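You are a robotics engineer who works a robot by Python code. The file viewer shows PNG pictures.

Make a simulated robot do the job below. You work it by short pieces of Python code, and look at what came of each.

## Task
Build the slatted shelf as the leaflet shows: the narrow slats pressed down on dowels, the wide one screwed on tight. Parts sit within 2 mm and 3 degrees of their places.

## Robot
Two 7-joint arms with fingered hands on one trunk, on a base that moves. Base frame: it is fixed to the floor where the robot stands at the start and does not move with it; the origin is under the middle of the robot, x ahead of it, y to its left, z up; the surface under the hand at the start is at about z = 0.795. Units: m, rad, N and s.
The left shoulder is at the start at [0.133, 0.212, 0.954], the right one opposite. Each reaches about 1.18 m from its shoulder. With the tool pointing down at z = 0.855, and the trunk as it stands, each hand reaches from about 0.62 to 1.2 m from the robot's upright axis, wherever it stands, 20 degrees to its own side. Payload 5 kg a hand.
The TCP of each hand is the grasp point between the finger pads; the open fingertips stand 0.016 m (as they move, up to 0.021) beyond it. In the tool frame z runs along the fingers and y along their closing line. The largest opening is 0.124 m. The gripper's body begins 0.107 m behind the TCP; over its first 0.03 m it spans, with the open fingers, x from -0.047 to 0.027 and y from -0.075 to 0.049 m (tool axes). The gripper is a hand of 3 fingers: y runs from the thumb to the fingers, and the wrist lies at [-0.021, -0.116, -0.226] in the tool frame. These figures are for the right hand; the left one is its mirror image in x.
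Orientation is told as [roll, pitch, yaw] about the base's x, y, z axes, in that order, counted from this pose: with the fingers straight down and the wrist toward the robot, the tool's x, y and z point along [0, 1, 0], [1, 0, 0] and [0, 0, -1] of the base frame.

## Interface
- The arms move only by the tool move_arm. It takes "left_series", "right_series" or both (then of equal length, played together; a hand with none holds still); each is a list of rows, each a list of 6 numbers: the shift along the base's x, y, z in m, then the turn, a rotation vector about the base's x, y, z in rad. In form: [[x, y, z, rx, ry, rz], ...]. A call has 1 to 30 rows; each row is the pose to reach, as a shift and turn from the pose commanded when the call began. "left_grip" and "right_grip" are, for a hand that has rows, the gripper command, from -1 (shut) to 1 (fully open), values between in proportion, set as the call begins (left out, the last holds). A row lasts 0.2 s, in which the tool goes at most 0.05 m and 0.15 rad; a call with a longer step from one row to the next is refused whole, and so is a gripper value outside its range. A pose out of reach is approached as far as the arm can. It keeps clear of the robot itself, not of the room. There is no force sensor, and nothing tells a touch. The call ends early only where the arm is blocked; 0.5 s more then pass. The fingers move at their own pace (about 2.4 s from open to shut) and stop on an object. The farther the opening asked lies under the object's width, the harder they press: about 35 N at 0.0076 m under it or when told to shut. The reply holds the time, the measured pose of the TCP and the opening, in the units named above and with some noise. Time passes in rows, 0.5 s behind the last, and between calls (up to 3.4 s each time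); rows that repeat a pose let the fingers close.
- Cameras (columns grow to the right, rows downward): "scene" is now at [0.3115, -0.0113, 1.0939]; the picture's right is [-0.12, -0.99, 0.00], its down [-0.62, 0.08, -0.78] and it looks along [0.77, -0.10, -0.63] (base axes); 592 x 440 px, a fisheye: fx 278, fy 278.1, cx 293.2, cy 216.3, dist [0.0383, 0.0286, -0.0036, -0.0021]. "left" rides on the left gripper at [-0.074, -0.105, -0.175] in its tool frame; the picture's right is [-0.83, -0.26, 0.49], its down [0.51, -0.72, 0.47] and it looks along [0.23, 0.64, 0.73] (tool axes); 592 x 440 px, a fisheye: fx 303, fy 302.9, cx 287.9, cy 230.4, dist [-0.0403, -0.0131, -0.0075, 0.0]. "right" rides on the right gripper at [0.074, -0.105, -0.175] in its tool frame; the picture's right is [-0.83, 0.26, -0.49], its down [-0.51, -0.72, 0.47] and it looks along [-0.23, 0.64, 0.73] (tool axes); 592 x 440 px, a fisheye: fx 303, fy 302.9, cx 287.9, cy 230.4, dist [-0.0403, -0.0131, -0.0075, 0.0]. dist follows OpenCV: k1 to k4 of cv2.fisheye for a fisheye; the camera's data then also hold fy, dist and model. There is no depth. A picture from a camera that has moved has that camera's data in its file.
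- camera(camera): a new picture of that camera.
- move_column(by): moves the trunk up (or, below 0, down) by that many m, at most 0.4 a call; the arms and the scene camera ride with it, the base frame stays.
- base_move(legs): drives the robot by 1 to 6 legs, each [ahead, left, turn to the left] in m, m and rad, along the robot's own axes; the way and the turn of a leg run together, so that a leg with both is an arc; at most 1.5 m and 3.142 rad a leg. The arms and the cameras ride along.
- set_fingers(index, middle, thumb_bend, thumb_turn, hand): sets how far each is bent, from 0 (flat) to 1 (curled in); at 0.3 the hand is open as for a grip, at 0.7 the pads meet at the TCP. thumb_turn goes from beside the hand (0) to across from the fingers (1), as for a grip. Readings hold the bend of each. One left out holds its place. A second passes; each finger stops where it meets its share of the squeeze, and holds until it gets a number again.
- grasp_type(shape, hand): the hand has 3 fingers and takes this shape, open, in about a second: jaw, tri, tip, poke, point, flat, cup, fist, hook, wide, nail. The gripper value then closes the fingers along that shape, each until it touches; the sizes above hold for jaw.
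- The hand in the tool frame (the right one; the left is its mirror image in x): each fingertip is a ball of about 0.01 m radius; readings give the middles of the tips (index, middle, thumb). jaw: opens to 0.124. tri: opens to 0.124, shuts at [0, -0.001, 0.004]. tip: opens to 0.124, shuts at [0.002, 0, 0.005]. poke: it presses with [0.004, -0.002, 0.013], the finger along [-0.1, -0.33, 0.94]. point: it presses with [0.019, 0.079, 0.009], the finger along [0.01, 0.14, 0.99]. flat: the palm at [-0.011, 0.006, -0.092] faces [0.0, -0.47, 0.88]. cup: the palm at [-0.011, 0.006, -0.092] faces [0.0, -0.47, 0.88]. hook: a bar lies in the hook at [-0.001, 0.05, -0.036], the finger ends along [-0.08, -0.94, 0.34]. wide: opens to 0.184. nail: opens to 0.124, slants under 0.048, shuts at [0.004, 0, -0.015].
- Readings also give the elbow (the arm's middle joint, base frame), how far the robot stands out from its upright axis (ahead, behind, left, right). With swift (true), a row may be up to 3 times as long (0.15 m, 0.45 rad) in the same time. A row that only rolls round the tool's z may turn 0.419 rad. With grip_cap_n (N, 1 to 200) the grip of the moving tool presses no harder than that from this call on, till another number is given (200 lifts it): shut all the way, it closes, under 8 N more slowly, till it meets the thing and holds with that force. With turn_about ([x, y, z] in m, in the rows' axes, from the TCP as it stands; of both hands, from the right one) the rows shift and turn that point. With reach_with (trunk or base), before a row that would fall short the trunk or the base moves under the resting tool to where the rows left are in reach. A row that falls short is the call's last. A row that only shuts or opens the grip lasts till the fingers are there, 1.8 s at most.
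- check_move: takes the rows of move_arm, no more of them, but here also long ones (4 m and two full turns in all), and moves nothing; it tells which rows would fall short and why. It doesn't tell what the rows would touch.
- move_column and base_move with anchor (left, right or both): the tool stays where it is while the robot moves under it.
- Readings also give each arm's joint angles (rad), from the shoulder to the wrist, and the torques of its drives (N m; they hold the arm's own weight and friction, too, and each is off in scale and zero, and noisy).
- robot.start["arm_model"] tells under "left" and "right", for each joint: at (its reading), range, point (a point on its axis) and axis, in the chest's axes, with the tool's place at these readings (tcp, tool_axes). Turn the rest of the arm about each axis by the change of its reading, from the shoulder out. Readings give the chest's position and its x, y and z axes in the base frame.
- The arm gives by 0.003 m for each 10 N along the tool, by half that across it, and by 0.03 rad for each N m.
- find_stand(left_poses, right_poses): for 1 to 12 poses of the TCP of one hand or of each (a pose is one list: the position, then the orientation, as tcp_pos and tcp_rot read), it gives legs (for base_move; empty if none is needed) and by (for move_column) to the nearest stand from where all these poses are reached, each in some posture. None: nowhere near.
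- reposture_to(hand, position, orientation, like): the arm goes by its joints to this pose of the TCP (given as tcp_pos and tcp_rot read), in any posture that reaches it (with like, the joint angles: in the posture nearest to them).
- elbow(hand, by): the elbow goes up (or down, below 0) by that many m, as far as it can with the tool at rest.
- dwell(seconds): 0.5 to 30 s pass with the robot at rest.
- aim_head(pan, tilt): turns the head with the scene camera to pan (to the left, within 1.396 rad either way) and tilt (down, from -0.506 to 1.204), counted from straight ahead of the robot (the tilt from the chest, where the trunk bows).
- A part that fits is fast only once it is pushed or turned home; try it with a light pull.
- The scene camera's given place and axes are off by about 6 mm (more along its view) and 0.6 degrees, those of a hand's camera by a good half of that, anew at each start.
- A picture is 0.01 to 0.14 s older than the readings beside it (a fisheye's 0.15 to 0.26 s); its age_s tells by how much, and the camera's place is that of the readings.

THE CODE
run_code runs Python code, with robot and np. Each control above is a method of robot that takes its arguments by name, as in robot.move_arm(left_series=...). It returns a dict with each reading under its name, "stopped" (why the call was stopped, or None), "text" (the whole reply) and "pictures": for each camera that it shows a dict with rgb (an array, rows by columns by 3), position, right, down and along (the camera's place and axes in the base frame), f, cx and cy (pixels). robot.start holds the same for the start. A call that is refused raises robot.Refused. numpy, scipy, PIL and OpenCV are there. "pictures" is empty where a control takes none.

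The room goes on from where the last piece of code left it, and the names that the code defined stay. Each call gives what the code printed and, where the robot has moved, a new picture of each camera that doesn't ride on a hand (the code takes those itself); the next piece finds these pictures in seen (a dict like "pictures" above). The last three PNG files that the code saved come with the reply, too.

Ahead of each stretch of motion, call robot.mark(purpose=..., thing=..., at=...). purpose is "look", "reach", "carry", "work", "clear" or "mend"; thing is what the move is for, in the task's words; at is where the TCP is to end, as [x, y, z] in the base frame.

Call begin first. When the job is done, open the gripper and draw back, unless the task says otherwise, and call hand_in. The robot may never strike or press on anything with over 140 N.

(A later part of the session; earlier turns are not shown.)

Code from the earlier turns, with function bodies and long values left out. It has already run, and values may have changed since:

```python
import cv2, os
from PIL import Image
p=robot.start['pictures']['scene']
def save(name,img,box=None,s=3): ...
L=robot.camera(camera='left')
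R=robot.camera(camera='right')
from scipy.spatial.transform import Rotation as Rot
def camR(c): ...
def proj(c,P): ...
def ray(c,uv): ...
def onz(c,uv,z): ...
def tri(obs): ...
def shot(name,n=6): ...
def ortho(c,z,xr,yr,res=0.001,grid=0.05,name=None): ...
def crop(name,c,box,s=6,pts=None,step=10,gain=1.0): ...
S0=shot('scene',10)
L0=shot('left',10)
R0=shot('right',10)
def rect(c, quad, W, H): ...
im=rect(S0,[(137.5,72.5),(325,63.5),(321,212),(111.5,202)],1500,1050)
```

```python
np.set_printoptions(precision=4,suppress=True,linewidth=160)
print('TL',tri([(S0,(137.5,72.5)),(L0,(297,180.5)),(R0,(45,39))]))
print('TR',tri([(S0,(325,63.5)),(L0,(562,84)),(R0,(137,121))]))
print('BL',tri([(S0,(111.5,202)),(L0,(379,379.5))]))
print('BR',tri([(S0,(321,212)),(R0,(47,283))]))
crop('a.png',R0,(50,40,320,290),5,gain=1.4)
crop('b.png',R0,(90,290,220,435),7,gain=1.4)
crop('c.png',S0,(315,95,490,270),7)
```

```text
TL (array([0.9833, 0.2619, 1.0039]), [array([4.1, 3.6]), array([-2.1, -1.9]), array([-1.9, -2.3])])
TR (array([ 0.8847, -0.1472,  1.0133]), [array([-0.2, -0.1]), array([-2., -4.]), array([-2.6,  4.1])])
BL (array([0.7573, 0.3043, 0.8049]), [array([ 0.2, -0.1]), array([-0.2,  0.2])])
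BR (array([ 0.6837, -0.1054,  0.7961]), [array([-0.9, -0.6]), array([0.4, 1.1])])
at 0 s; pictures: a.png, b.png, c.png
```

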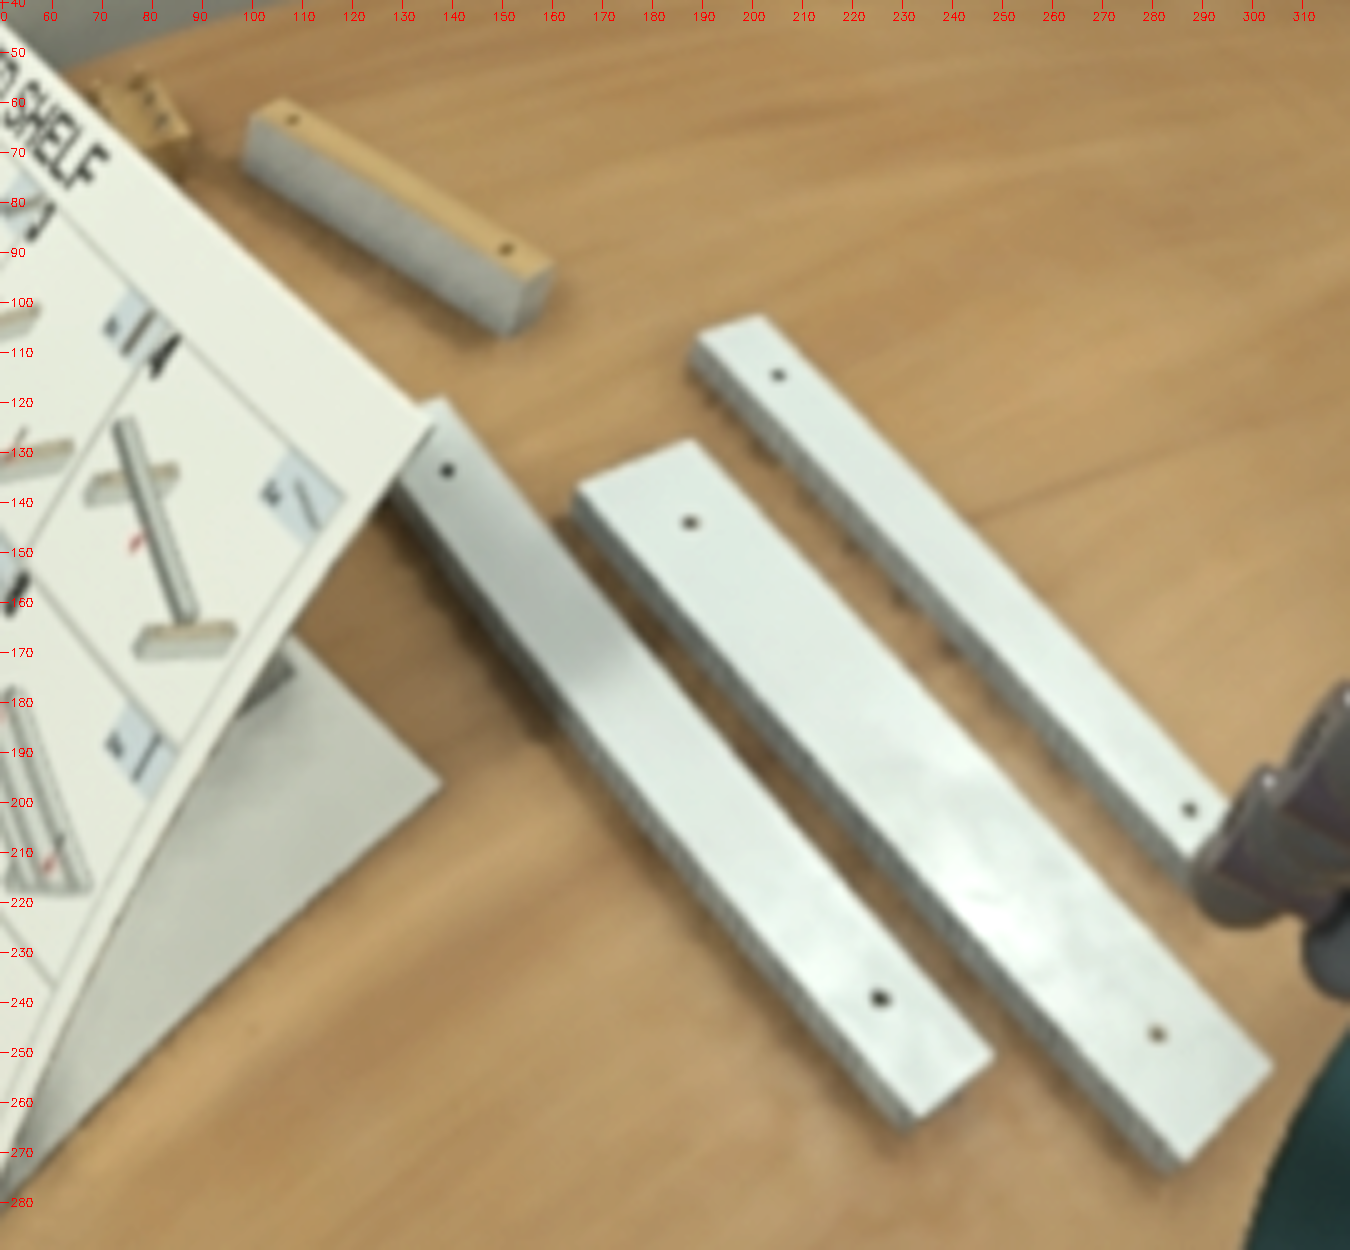

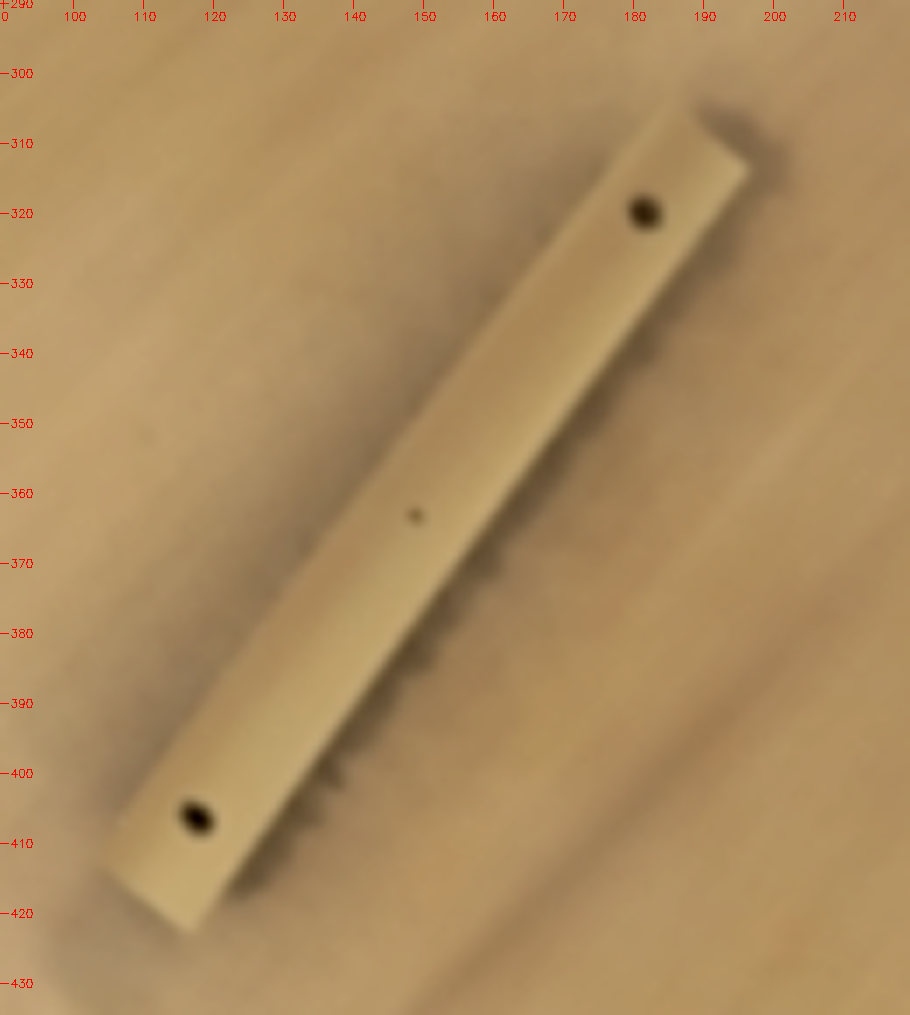

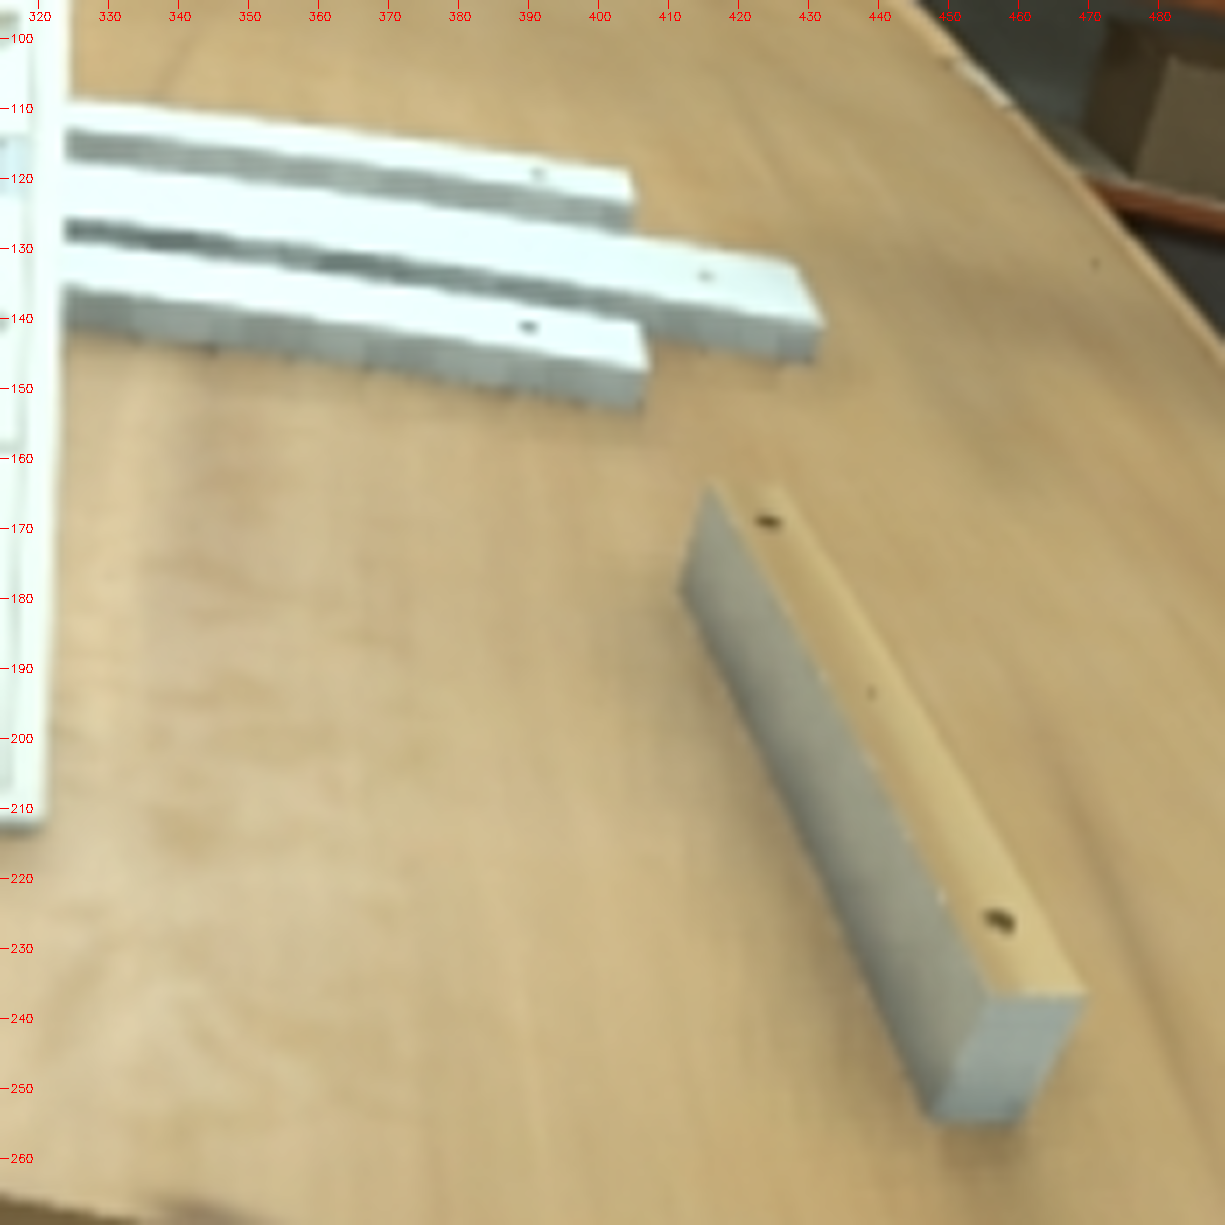

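```python
def blob(c,uv,r=4,dark=True):
    g=c['f32'].mean(2) if 'f32' in c else c['rgb'].astype(float).mean(2)
    u,v=uv
    for it in range(4):
        u0,v0=int(round(u)),int(round(v)); U,V=np.meshgrid(np.arange(u0-r-2,u0+r+3),np.arange(v0-r-2,v0+r+3))
        w=g[V,U]; d=np.hypot(U-u,V-v); ring=(d>r-0.5)&(d<r+1.0)
        bg=np.median(w[ring]); a=(bg-w) if dark else (w-bg); a=a*(d<=r); a=np.clip(a-0.3*a.max(),0,None)
        u,v=(a*U).sum()/a.sum(),(a*V).sum()/a.sum()
    return np.array([u,v])
for n,o in dict(r1far=[(S0,(424,169)),(R0,(181.6,320))],r1mid=[(S0,(439,193.5)),(R0,(148.8,363.3))],r1near=[(S0,(457,226)),(R0,(117.6,406.4))],
  n1R=[(S0,(390,141.2)),(R0,(225.5,239.3))],wR=[(S0,(415.2,134)),(R0,(281,246.4))],n2R=[(S0,(391.3,119.4)),(R0,(287.4,201.5)),(L0,(540,70))],
  n2L=[(R0,(205.2,114.5)),(L0,(449,82))],wL=[(R0,(187.6,144)),(L0,(489.5,103))],r2L=[(R0,(108,63.6)),(L0,(337.4,147.3))],r2R=[(R0,(150.8,89.4)),(L0,(411,110))]).items():
    print(n,tri([(c,blob(c,uv,3)) for c,uv in o]))
AM=robot.start['arm_model']
print(robot.find_stand.__doc__)
print([m for m in dir(robot) if not m.startswith('_')])
```

```text
r1far (array([ 0.7525, -0.3402,  0.8329]), [array([-0.6, -0.2]), array([0.3, 0.8])])
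r1mid (array([ 0.6648, -0.3219,  0.8318]), [array([-0.4, -0.1]), array([0.2, 0.5])])
r1near (array([ 0.5755, -0.305 ,  0.8329]), [array([-1.1, -0.4]), array([0.5, 1.2])])
n1R (array([ 0.9412, -0.3486,  0.8108]), [array([-0.4, -0.2]), array([0.2, 0.5])])
wR (array([ 0.9957, -0.458 ,  0.81  ]), [array([-0.3, -0.1]), array([0.2, 0.4])])
n2R (array([ 1.115 , -0.4343,  0.8043]), [array([ 1.8, -2.3]), array([-1.9,  2.6]), array([-1.9,  0.3])])
n2L (array([ 1.2218, -0.1474,  0.8156]), [array([-0.8,  1.2]), array([-0.8, -1.3])])
wL (array([ 1.0985, -0.1684,  0.8153]), [array([-0.9,  1.4]), array([-0.8, -1.5])])
r2L (array([1.192 , 0.1835, 0.8366]), [array([-0.6,  0.9]), array([-0.7, -1.1])])
r2R (array([1.1762, 0.0046, 0.8374]), [array([-0.7,  1.1]), array([-0.8, -1.4])])
None
['Refused', 'start']
at 0 s; pictures: none, as the robot has not moved
```

```python
RD=np.array([[0,1,0],[1,0,0],[0,0,-1.]]).T  # columns: tool x,y,z
def rpy2R(rpy): return Rot.from_euler('xyz',rpy).as_matrix()@RD
def R2rpy(R): return Rot.from_matrix(R@RD.T).as_euler('xyz')
ST={}
def upd(r):
    global ST
    ST={k:v for k,v in r.items() if k not in('pictures','text')}
    return r
def brief(r=None):
    r=r or ST
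    print('t',r['clock'],'stopped',r['stopped'])
    for h in('left','right'):
        print(h,np.array(r[h+'_tcp_pos']),np.array(r[h+'_tcp_rot']),'w',r[h+'_width'],'q',np.array(r[h+'_joint angles']),'elb',np.array(r[h+'_elbow']))
robot.mark(purpose='look',thing='dowels and screws behind the leaflet',at=[0.81,0.29,1.32])
r=upd(robot.move_column(by=0.25)); print(r['text'])
S1=shot('scene',6); L1=shot('left',6); R1=shot('right',6)
save('L.png',L1,s=2); save('R.png',R1,s=2); save('S.png',S1,s=2)
```

```text
clock: 3.6
left_tcp_pos: [0.8099, 0.2895, 1.3213]
left_tcp_rot: [-0.002, 0.005, -0.001]
left_width: 0.1233
left_shape: jaw
left_bend: [0.3, 0.3, 0.3, 0.97]
left_fingertips: [[-0.009, 0.0704, 0.0037], [0.0152, 0.0705, 0.0051], [0.0003, -0.0724, 0.0026]]
left_joint angles: [1.972, 0.585, -0.508, 1.536, 0.86, -2.012, 0.443]
left_joint torques: [61.01, 2.2, 16.17, 4.84, -0.26, 1.27, 0.34]
left_elbow: [0.4859, 0.459, 1.1851]
right_tcp_pos: [0.7262, -0.3783, 1.3677]
right_tcp_rot: [0.001, 0.002, 0.001]
right_width: 0.1236
right_shape: jaw
right_bend: [0.3, 0.3, 0.3, 0.97]
right_fingertips: [[0.0087, 0.0712, 0.0036], [-0.0153, 0.0715, 0.0049], [-0.0002, -0.0711, 0.0022]]
right_joint angles: [0.202, 2.271, 0.649, 1.625, 1.962, -1.15, 0.49]
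right_joint torques: [20.05, 29.45, 11.91, -13.71, -0.49, 1.43, 0.2]
right_elbow: [0.2069, -0.5633, 1.5017]
trunk travel left (down, up): [-0.4, 0.164]
robot x, y, heading: [0.0013, -0.0005, -0.001]
stands out: [0.905, 0.271, 0.555, 0.659]
chest position: [0.0619, -0.001, 1.2138]
chest axes: [[0.8673, 0.0001, -0.4979], [0.0, 1.0, 0.0001], [0.4979, 0.0, 0.8673]]
head pan, tilt: [-0.126, 0.681]
at 4 s; pictures: scene, L.png, R.png, S.png
```

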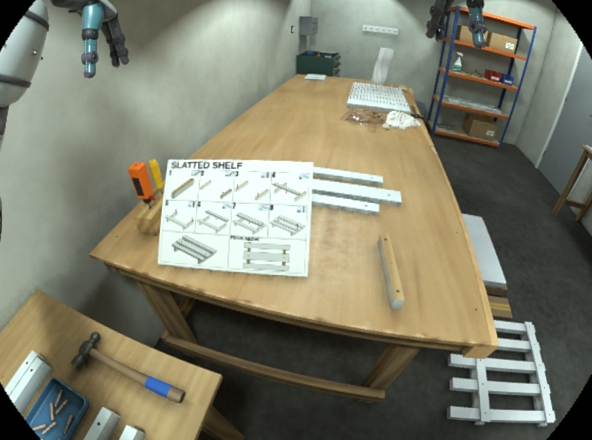

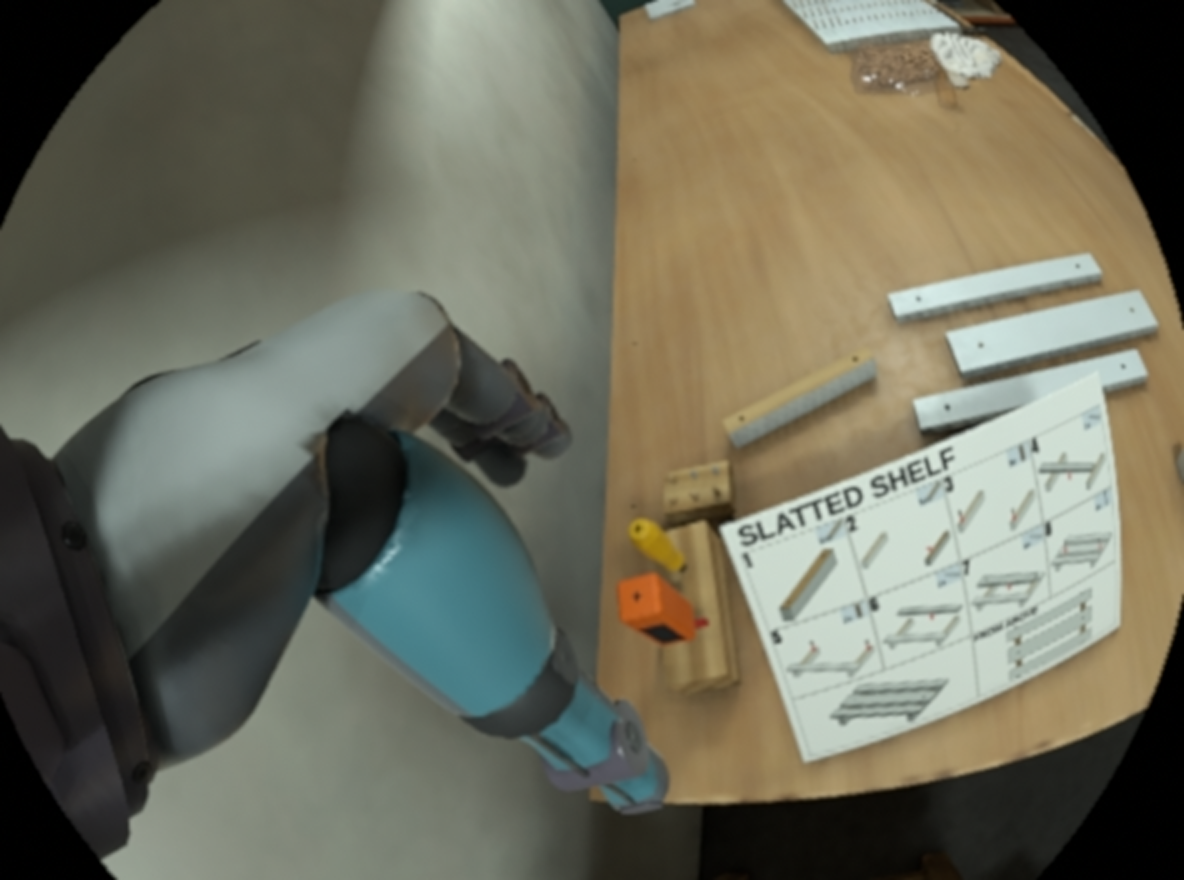

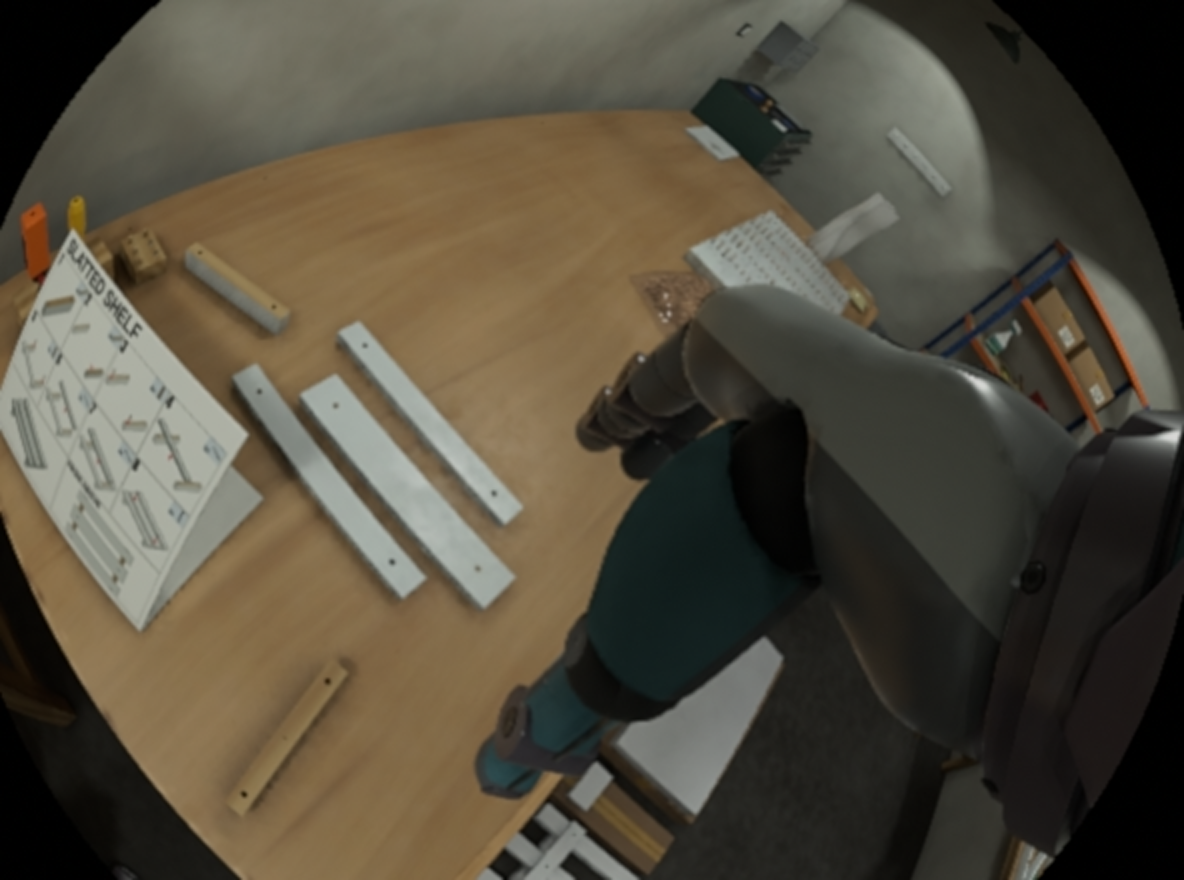

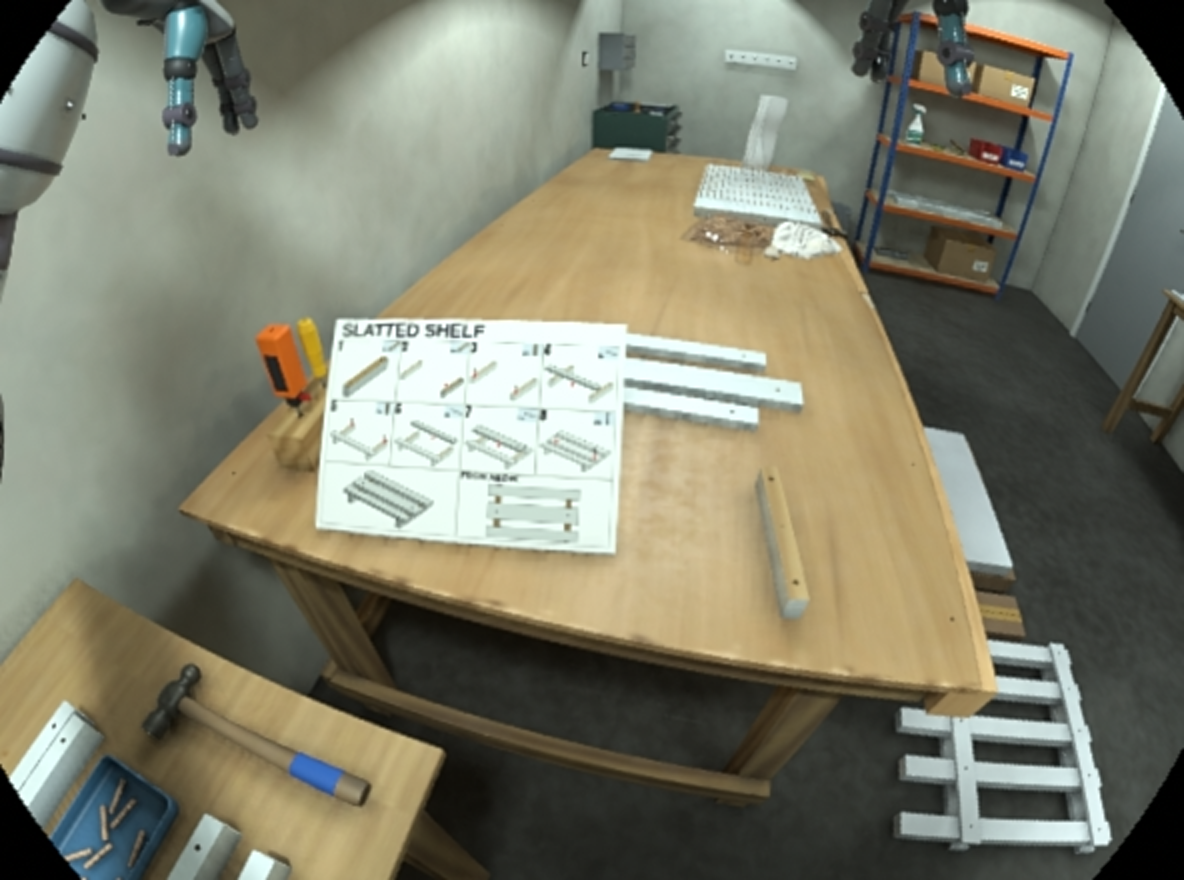

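```python
L1=shot('left',16)
crop('a.png',L1,(300,215,390,355),9,gain=1.3)
crop('b.png',S1,(0,280,240,440),6)
crop('c.png',R1,(0,90,150,180),9,gain=1.6)
```

```text
at 4 s; pictures: a.png, b.png, c.png
```

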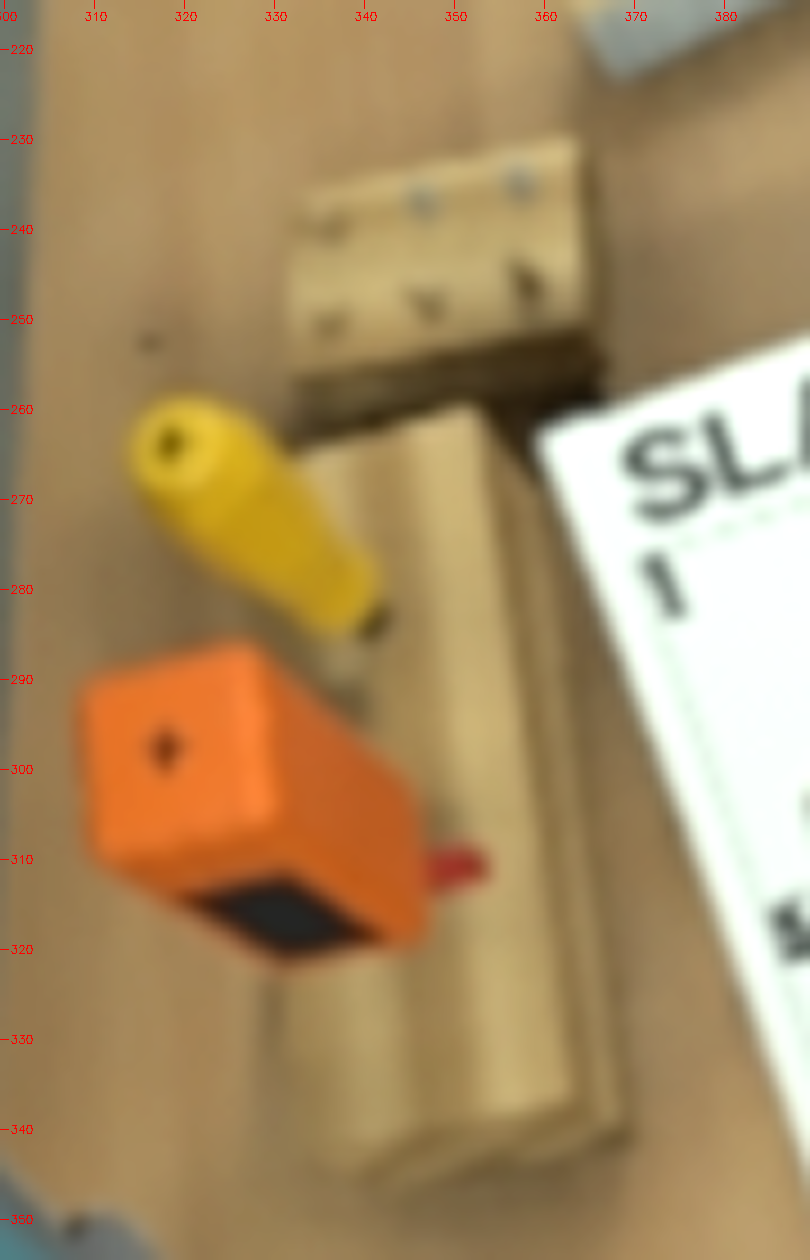

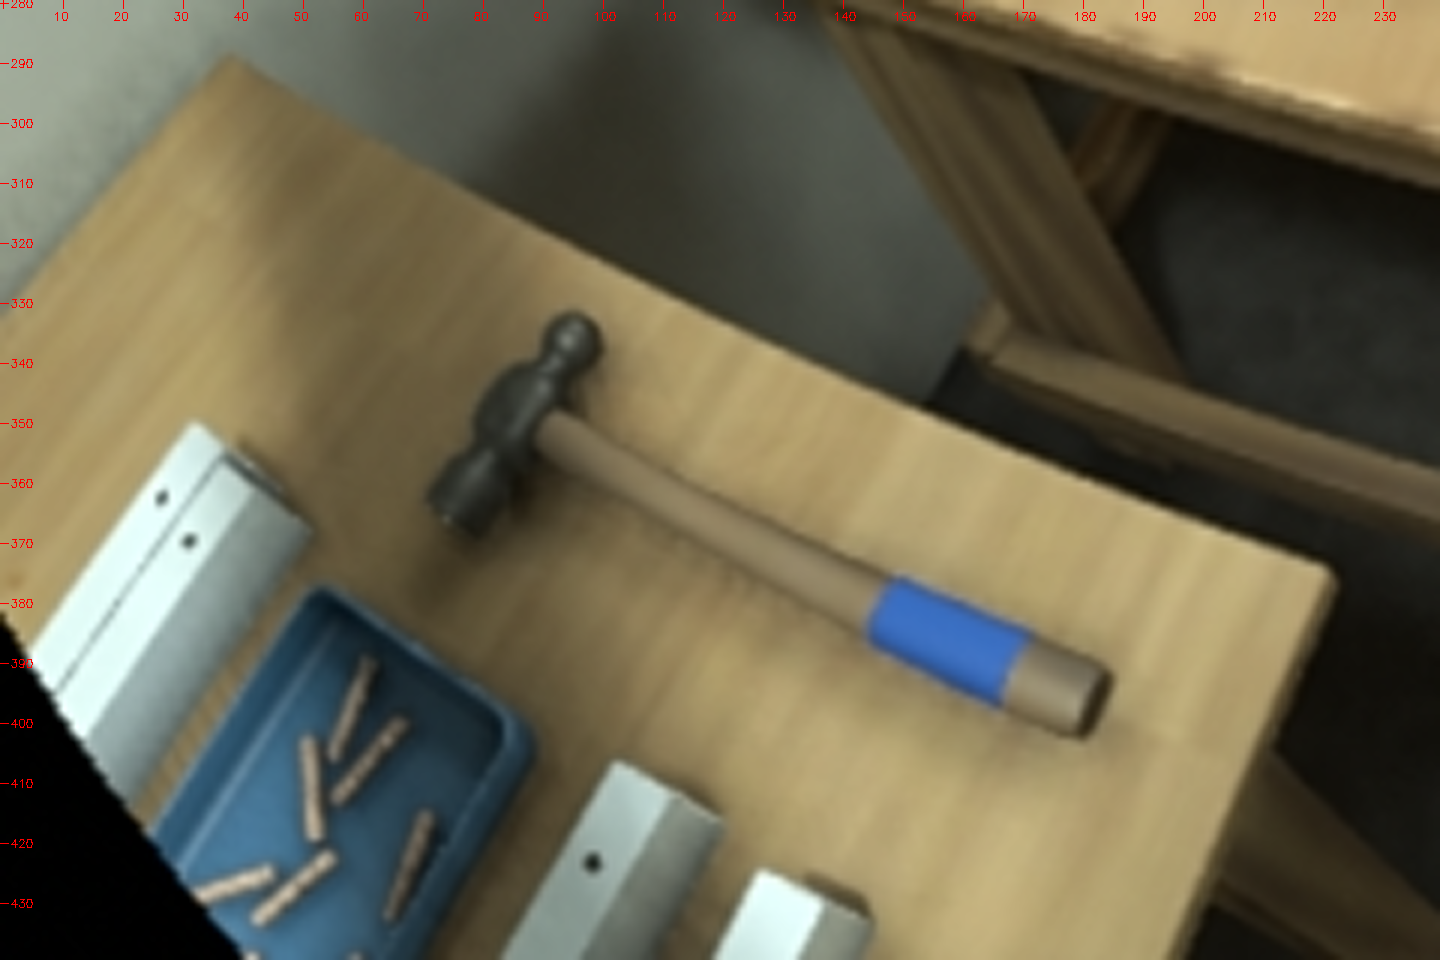

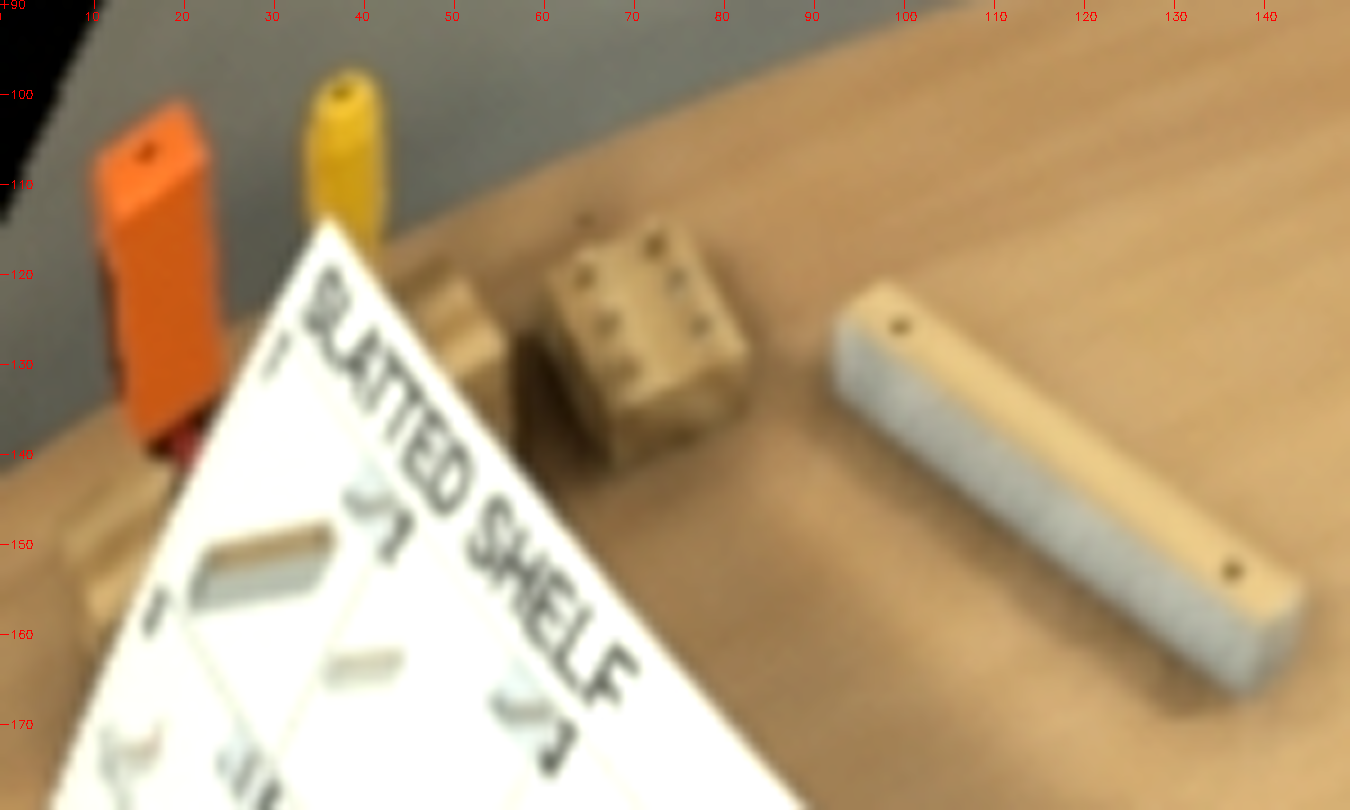

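```python
print('tbl NL',tri([(S0,(36.5,201)),(S1,(90,255))]))
print('tbl NR',onz(S1,np.array([497,345.]),0.795), onz(S0,np.array([591,305.]),0.795))
print('side corner',tri([(S0,(179,362)),(S1,(221.5,374.5))]))
print('side far',onz(S1,np.array([38,289.]),0.7))
for uv in[(297,380),(300,300),(304,220),(309,120)]: print('left edge',onz(L1,np.array(uv,float),0.795))
for uv in[(480,270),(462,208),(435,148)]: print('right edge',onz(S1,np.array(uv,float),0.795))
for uv in[(150,281),(250,312),(350,333),(450,346)]: print('near edge',onz(S1,np.array(uv,float),0.795))
print('TL',tri([(S1,(168,159.5)),(L1,(359,262.5)),(R1,(36,113.5))]))
print('TR',tri([(S1,(313,162.5)),(L1,(549.5,186)),(R1,(123,217))]))
print('orange top',tri([(L1,(318,297.8)),(R1,(16,106.3))]))
print('yellow top',tri([(L1,(318.5,263.7)),(R1,(37.6,99.8))]))
for a,b in [((336,239.8),(72.5,116.5)),((346.5,236.7),(74.8,120.5)),((357.3,235),(77.5,125.5)),((336,250.5),(64.5,120.3)),((347,248.5),(66.7,125.5)),((358,246),(69,130.7))]:
    print('blk',tri([(L1,a),(R1,b)]))
print('blk corner',tri([(L1,(363.5,230)),(R1,(83,129))]))
def fk(h,q,chest=None,full=False):
    m=AM[h]; T=np.eye(4); pts=[]; axs=[]
    for i in range(7):
        a=np.array(m['axis'][i]); a=a/np.linalg.norm(a); p=np.array(m['point'][i])
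        pts.append(T[:3,:3]@p+T[:3,3]); axs.append(T[:3,:3]@a)
        Ri=Rot.from_rotvec(a*(q[i]-m['at'][i])).as_matrix(); Ti=np.eye(4); Ti[:3,:3]=Ri; Ti[:3,3]=p-Ri@p
        T=T@Ti
    P=T[:3,:3]@np.array(m['tcp'])+T[:3,3]; R=T[:3,:3]@np.array(m['tool_axes']).T
    cp,cR=chest if chest is not None else (np.array(ST['chest position']),np.array(ST['chest axes']).T)
    P=cR@P+cp; R=cR@R
    if full: return P,R,np.array(pts)@cR.T+cp,np.array(axs)@cR.T
    return P,R
for h in('left','right'):
    P,R,pts,axs=fk(h,ST[h+'_joint angles'],full=True); print(h,P,R2rpy(R)); print(pts)
```

```text
tbl NL (array([0.8201, 0.5719, 0.7923]), [array([-0.3,  0.3]), array([ 0.2, -0.2])])
tbl NR [ 0.3862 -0.5198  0.795 ] [ 0.3871 -0.5134  0.795 ]
side corner (array([0.4573, 0.1209, 0.7459]), [array([ 0.3, -1.1]), array([-0.2,  0.7])])
side far [0.7529 0.8366 0.7   ]
left edge [0.8675 0.5504 0.795 ]
left edge [1.0752 0.4724 0.795 ]
left edge [1.3148 0.3759 0.795 ]
left edge [1.7678 0.1875 0.795 ]
right edge [ 0.612  -0.6132  0.795 ]
right edge [ 0.8994 -0.7369  0.795 ]
right edge [ 1.4097 -0.9232  0.795 ]
near edge [0.7025 0.3207 0.795 ]
near edge [0.5901 0.046  0.795 ]
near edge [ 0.5055 -0.1724  0.795 ]
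near edge [ 0.4208 -0.394   0.795 ]
TL (array([0.9724, 0.2641, 1.0136]), [array([ 0.8, -0.4]), array([-1.6, -0.6]), array([-0.8,  1.2])])
TR (array([ 0.8831, -0.1468,  1.0144]), [array([ 0.4, -0.8]), array([-1.5, -1.5]), array([-1.5,  2.6])])
orange top (array([0.9454, 0.3548, 1.0233]), [array([-0.7, -1.7]), array([-0.8,  1. ])])
yellow top (array([1.0274, 0.3378, 0.993 ]), [array([-0.6, -1.3]), array([-0.6,  0.8])])
blk (array([1.1673, 0.307 , 0.8348]), [array([-0.7, -1.5]), array([-0.8,  1.1])])
blk (array([1.1531, 0.2773, 0.8425]), [array([-0.6, -1.4]), array([-0.7,  1. ])])
blk (array([1.1415, 0.25  , 0.8423]), [array([-0.7, -1.7]), array([-0.9,  1.2])])
blk (array([1.1373, 0.3193, 0.8342]), [array([-0.6, -1.3]), array([-0.7,  0.9])])
blk (array([1.1246, 0.2907, 0.8353]), [array([-0.5, -1.2]), array([-0.6,  0.9])])
blk (array([1.1119, 0.2622, 0.8378]), [array([-0.4, -1. ]), array([-0.5,  0.7])])
blk corner (array([1.1517, 0.2299, 0.8306]), [array([-0.6, -1.4]), array([-0.7,  1. ])])
left [0.8091 0.2887 1.3226] [-0.0012  0.0047  0.001 ]
[[0.0792 0.1269 1.2039]
 [0.0792 0.2107 1.2039]
 [0.1981 0.29   1.1895]
 [0.4886 0.4604 1.1861]
 [0.5743 0.4262 1.299 ]
 [0.6944 0.3101 1.5486]
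 [0.7273 0.3101 1.5045]]
right [ 0.725  -0.3796  1.3683] [0.0006 0.0036 0.001 ]
[[ 0.0792 -0.129   1.2038]
 [ 0.0792 -0.2127  1.2038]
 [ 0.1083 -0.3225  1.2917]
 [ 0.2083 -0.5646  1.5033]
 [ 0.3431 -0.5304  1.5475]
 [ 0.6101 -0.4012  1.5942]
 [ 0.643  -0.4011  1.5502]]
at 4 s; pictures: none, as the robot has not moved
```

```python
from scipy.optimize import least_squares
def ik(h,P,R,q0=None,chest=None,margin=0.03,tries=1,wq=0.002):
    rng=np.array(AM[h]['range']); lo=rng[:,0]+margin; hi=rng[:,1]-margin
    best=None
    for t in range(tries):
        qs=np.array(q0 if q0 is not None else ST[h+'_joint angles'],float) if t==0 else lo+(hi-lo)*np.random.rand(7)
        qs=np.clip(qs,lo+1e-4,hi-1e-4)
        def f(q):
            p,r=fk(h,q,chest); return np.r_[p-P,0.3*Rot.from_matrix(r@R.T).as_rotvec(),wq*(q-qs)]
        s=least_squares(f,qs,bounds=(lo,hi),max_nfev=60)
        e=np.linalg.norm(s.fun[:6])
        if best is None or e<best[1]: best=(s.x,e)
        if e<5e-4: break
    return best
def chest_at(lift,base=(0,0,0)):
    a=np.deg2rad(np.interp(lift,[-0.15,0,0.25,0.414],[50.5,42.8,29.86,21.4])); x=np.interp(lift,[-0.15,0,0.25,0.414],[0.145,0.1177,0.0619,0.02]); z=0.968+lift*0.983
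    Rz=Rot.from_euler('z',base[2]).as_matrix()
    return Rz@np.array([x,0,z])+np.array([base[0],base[1],0]), Rz@Rot.from_euler('y',a).as_matrix()
D=np.deg2rad
for name,h,P in[('block','left',[1.125,0.285,0.85]),('rail2','left',[1.185,0.095,0.82]),('rail2','right',[1.185,0.095,0.82]),('n2','right',[1.165,-0.29,0.81]),('buildL','left',[0.56,-0.2,0.85]),('buildR','left',[0.5,-0.5,0.85]),('buildRf','left',[0.75,-0.52,0.85]),('buildL','right',[0.56,-0.2,0.85]),('buildR','right',[0.5,-0.5,0.85])]:
  for lift in(0.1,0.25):
    ch=chest_at(lift); out=[]
    for yaw in(-110,-90,-60,-22,0,30,68,90):
        q,e=ik(h,np.array(P),rpy2R([0,0,D(yaw)]),chest=ch,tries=3); out.append('%d:%.0f'%(yaw,e*1000))
    print(name,h,lift,out)
```

```text
block left 0.1 ['-110:127', '-90:99', '-60:53', '-22:2', '0:0', '30:0', '68:22', '90:54']
block left 0.25 ['-110:156', '-90:129', '-60:84', '-22:34', '0:17', '30:18', '68:54', '90:86']
rail2 left 0.1 ['-110:161', '-90:132', '-60:86', '-22:42', '0:32', '30:42', '68:86', '90:119']
rail2 left 0.25 ['-110:194', '-90:166', '-60:123', '-22:81', '0:71', '30:80', '68:122', '90:153']
rail2 right 0.1 ['-110:191', '-90:162', '-60:117', '-22:73', '0:62', '30:71', '68:113', '90:145']
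rail2 right 0.25 ['-110:253', '-90:195', '-60:160', '-22:111', '0:101', '30:109', '68:149', '90:333']
n2 right 0.1 ['-110:116', '-90:181', '-60:43', '-22:45', '0:16', '30:42', '68:96', '90:130']
n2 right 0.25 ['-110:176', '-90:122', '-60:81', '-22:53', '0:56', '30:80', '68:132', '90:164']
buildL left 0.1 ['-110:0', '-90:0', '-60:0', '-22:0', '0:0', '30:0', '68:0', '90:12']
buildL left 0.25 ['-110:0', '-90:0', '-60:0', '-22:0', '0:0', '30:0', '68:0', '90:0']
buildR left 0.1 ['-110:0', '-90:0', '-60:0', '-22:16', '0:50', '30:94', '68:132', '90:162']
buildR left 0.25 ['-110:0', '-90:0', '-60:0', '-22:5', '0:39', '30:84', '68:127', '90:152']
buildRf left 0.1 ['-110:44', '-90:20', '-60:2', '-22:24', '0:53', '30:98', '68:152', '90:173']
buildRf left 0.25 ['-110:63', '-90:38', '-60:18', '-22:34', '0:61', '30:106', '68:160', '90:182']
buildL right 0.1 ['-110:0', '-90:0', '-60:0', '-22:24', '0:26', '30:1', '68:0', '90:0']
buildL right 0.25 ['-110:68', '-90:0', '-60:0', '-22:0', '0:0', '30:0', '68:0', '90:0']
buildR right 0.1 ['-110:0', '-90:0', '-60:0', '-22:0', '0:0', '30:0', '68:0', '90:0']
buildR right 0.25 ['-110:0', '-90:0', '-60:0', '-22:0', '0:0', '30:0', '68:0', '90:0']
at 4 s; pictures: none, as the robot has not moved
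```

```python
TA=D(-22); eu=np.array([np.cos(TA),np.sin(TA),0]); ev=np.array([-np.sin(TA),np.cos(TA),0]); ez=np.array([0,0,1.])
def UV(u,v,z): return u*eu+v*ev+z*ez
def toUV(P): P=np.asarray(P); return np.array([P@eu,P@ev,P[...,2]]).T
KP=[('left',UV(.967,.722,.85),35),('left',UV(.967,.722,1.0),35),('left',UV(1.063,.532,.82),-5),('left',UV(.743,.683,.98),-22),('left',UV(.743,.683,1.15),-22),
('left',UV(.84,-.25,.82),-112),('left',UV(.75,-.25,.85),-45),('left',UV(.93,-.25,.85),-45),('left',UV(.75,.05,.85),-35),('left',UV(.93,.05,.85),-22),('left',UV(.75,-.1,.85),-22),('left',UV(.93,-.1,.85),-22),('left',UV(.84,-.25,1.05),-45),('left',UV(.84,.05,1.05),-35),
('right',UV(.737,-.049,.82),79),('right',UV(.84,.05,.82),68),('right',UV(1.189,.06,.81),-22),('right',UV(1.003,.05,.81),-22),('right',UV(.84,-.1,.85),-22),('right',UV(.75,-.25,.86),0)]
lp=[list(P)+[0,0,D(y)] for h,P,y in KP if h=='left'][:12]; rp=[list(P)+[0,0,D(y)] for h,P,y in KP if h=='right']
print(robot.find_stand(left_poses=[[float(x) for x in p] for p in lp],right_poses=[[float(x) for x in p] for p in rp])['text'])
import time
t0=time.time()
for bu,hd,lift in[(0.2,-22,0.25),(0.2,-10,0.25),(0.2,0,0.25),(0.2,-10,0.15),(0.15,-10,0.15),(0.15,-10,0.25)]:
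    b=UV(bu,0,0); ch=chest_at(lift,(b[0],b[1],D(hd)))
    print(bu,hd,lift,[int(1000*ik(h,P,rpy2R([0,0,D(y)]),chest=ch,tries=3,margin=0.08)[1]) for h,P,y in KP],time.time()-t0)
```

```text
legs: [[0.225, -0.075, 0.0], [0.0, 0.0, -0.262]]
by: 0.0
0.2 -22 0.25 [0, 0, 0, 0, 0, 0, 0, 0, 0, 0, 0, 0, 0, 0, 0, 0, 60, 0, 0, 0] 5.146577835083008
0.2 -10 0.25 [0, 0, 0, 0, 0, 0, 0, 0, 0, 0, 0, 0, 0, 0, 0, 0, 71, 0, 0, 14] 10.126851558685303
0.2 0 0.25 [0, 0, 0, 0, 0, 0, 0, 0, 0, 0, 0, 0, 0, 0, 0, 0, 0, 0, 0, 28] 15.552281618118286
0.2 -10 0.15 [0, 0, 0, 0, 0, 0, 0, 0, 0, 0, 0, 0, 0, 0, 0, 0, 0, 0, 0, 41] 20.84532070159912
0.15 -10 0.15 [0, 0, 0, 0, 0, 0, 0, 0, 0, 0, 0, 0, 0, 0, 0, 0, 38, 0, 0, 5] 26.24461793899536
0.15 -10 0.25 [0, 0, 0, 0, 0, 0, 0, 0, 0, 0, 0, 0, 0, 0, 0, 0, 0, 0, 0, 0] 31.966285467147827
at 4 s; pictures: scene
```

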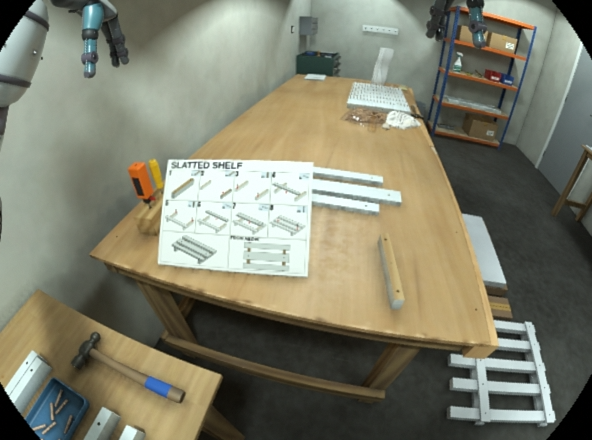

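```python
th=D(-15); V=np.array([[np.sin(th),-(1-np.cos(th))],[1-np.cos(th),np.sin(th)]])/th
al=np.linalg.solve(V,[0.18,-0.08]); print(al)
robot.mark(purpose='reach',thing='rails',at=[0.78,-0.63,1.37])
r=upd(robot.base_move(legs=[[float(al[0]),float(al[1]),float(th)]])); print(r['text'])
r=upd(robot.aim_head(pan=-0.25,tilt=1.12))
S2=shot('scene',10); L2=shot('left',10); R2=shot('right',10)
save('L.png',L2,s=2); save('R.png',R2,s=2); save('S.png',S2,s=2)
print({k:v for k,v in S2.items() if k not in('rgb','f32')})
```

```text
[ 0.1894 -0.056 ]
clock: 5.9
left_tcp_pos: [1.0395, -0.0102, 1.3236]
left_tcp_rot: [-0.001, 0.003, -0.261]
left_width: 0.1237
left_shape: jaw
left_bend: [0.3, 0.3, 0.3, 0.97]
left_fingertips: [[-0.009, 0.0704, 0.0037], [0.0152, 0.0705, 0.0051], [0.0003, -0.0724, 0.0026]]
left_joint angles: [1.972, 0.585, -0.508, 1.536, 0.86, -2.012, 0.443]
left_joint torques: [59.96, 2.81, 16.18, 4.85, -0.33, 1.42, 0.35]
left_elbow: [0.7755, 0.2395, 1.1873]
right_tcp_pos: [0.7844, -0.6341, 1.3702]
right_tcp_rot: [0.0, 0.003, -0.262]
right_width: 0.1236
right_shape: jaw
right_bend: [0.3, 0.3, 0.3, 0.97]
right_fingertips: [[0.0087, 0.0712, 0.0036], [-0.0153, 0.0715, 0.0049], [-0.0002, -0.0711, 0.0022]]
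right_joint angles: [0.202, 2.271, 0.651, 1.623, 1.962, -1.152, 0.489]
right_joint torques: [19.98, 29.56, 11.17, -13.29, -0.59, 1.68, 0.25]
right_elbow: [0.238, -0.6772, 1.5059]
trunk travel left (down, up): [-0.398, 0.165]
robot x, y, heading: [0.1837, -0.0806, -0.259]
stands out: [0.904, 0.272, 0.555, 0.659]
chest position: [0.2434, -0.0957, 1.2133]
chest axes: [[0.8381, -0.2251, -0.497], [0.2593, 0.9658, -0.0001], [0.48, -0.1288, 0.8678]]
head pan, tilt: [-0.126, 0.681]
{'position': array([ 0.3821, -0.1498,  1.327 ]), 'right': array([-0.4903, -0.8715,  0.    ]), 'down': array([-0.7842,  0.4411, -0.4364]), 'along': array([ 0.3804, -0.214 , -0.8997]), 'f': 278.0, 'cx': 293.2, 'cy': 216.3, 'fy': 278.1, 'dist': array([ 0.0383,  0.0286, -0.0036, -0.0021]), 'model': 'fisheye', 'age_s': 0.164}
at 7 s; pictures: scene, L.png, R.png, S.png
```

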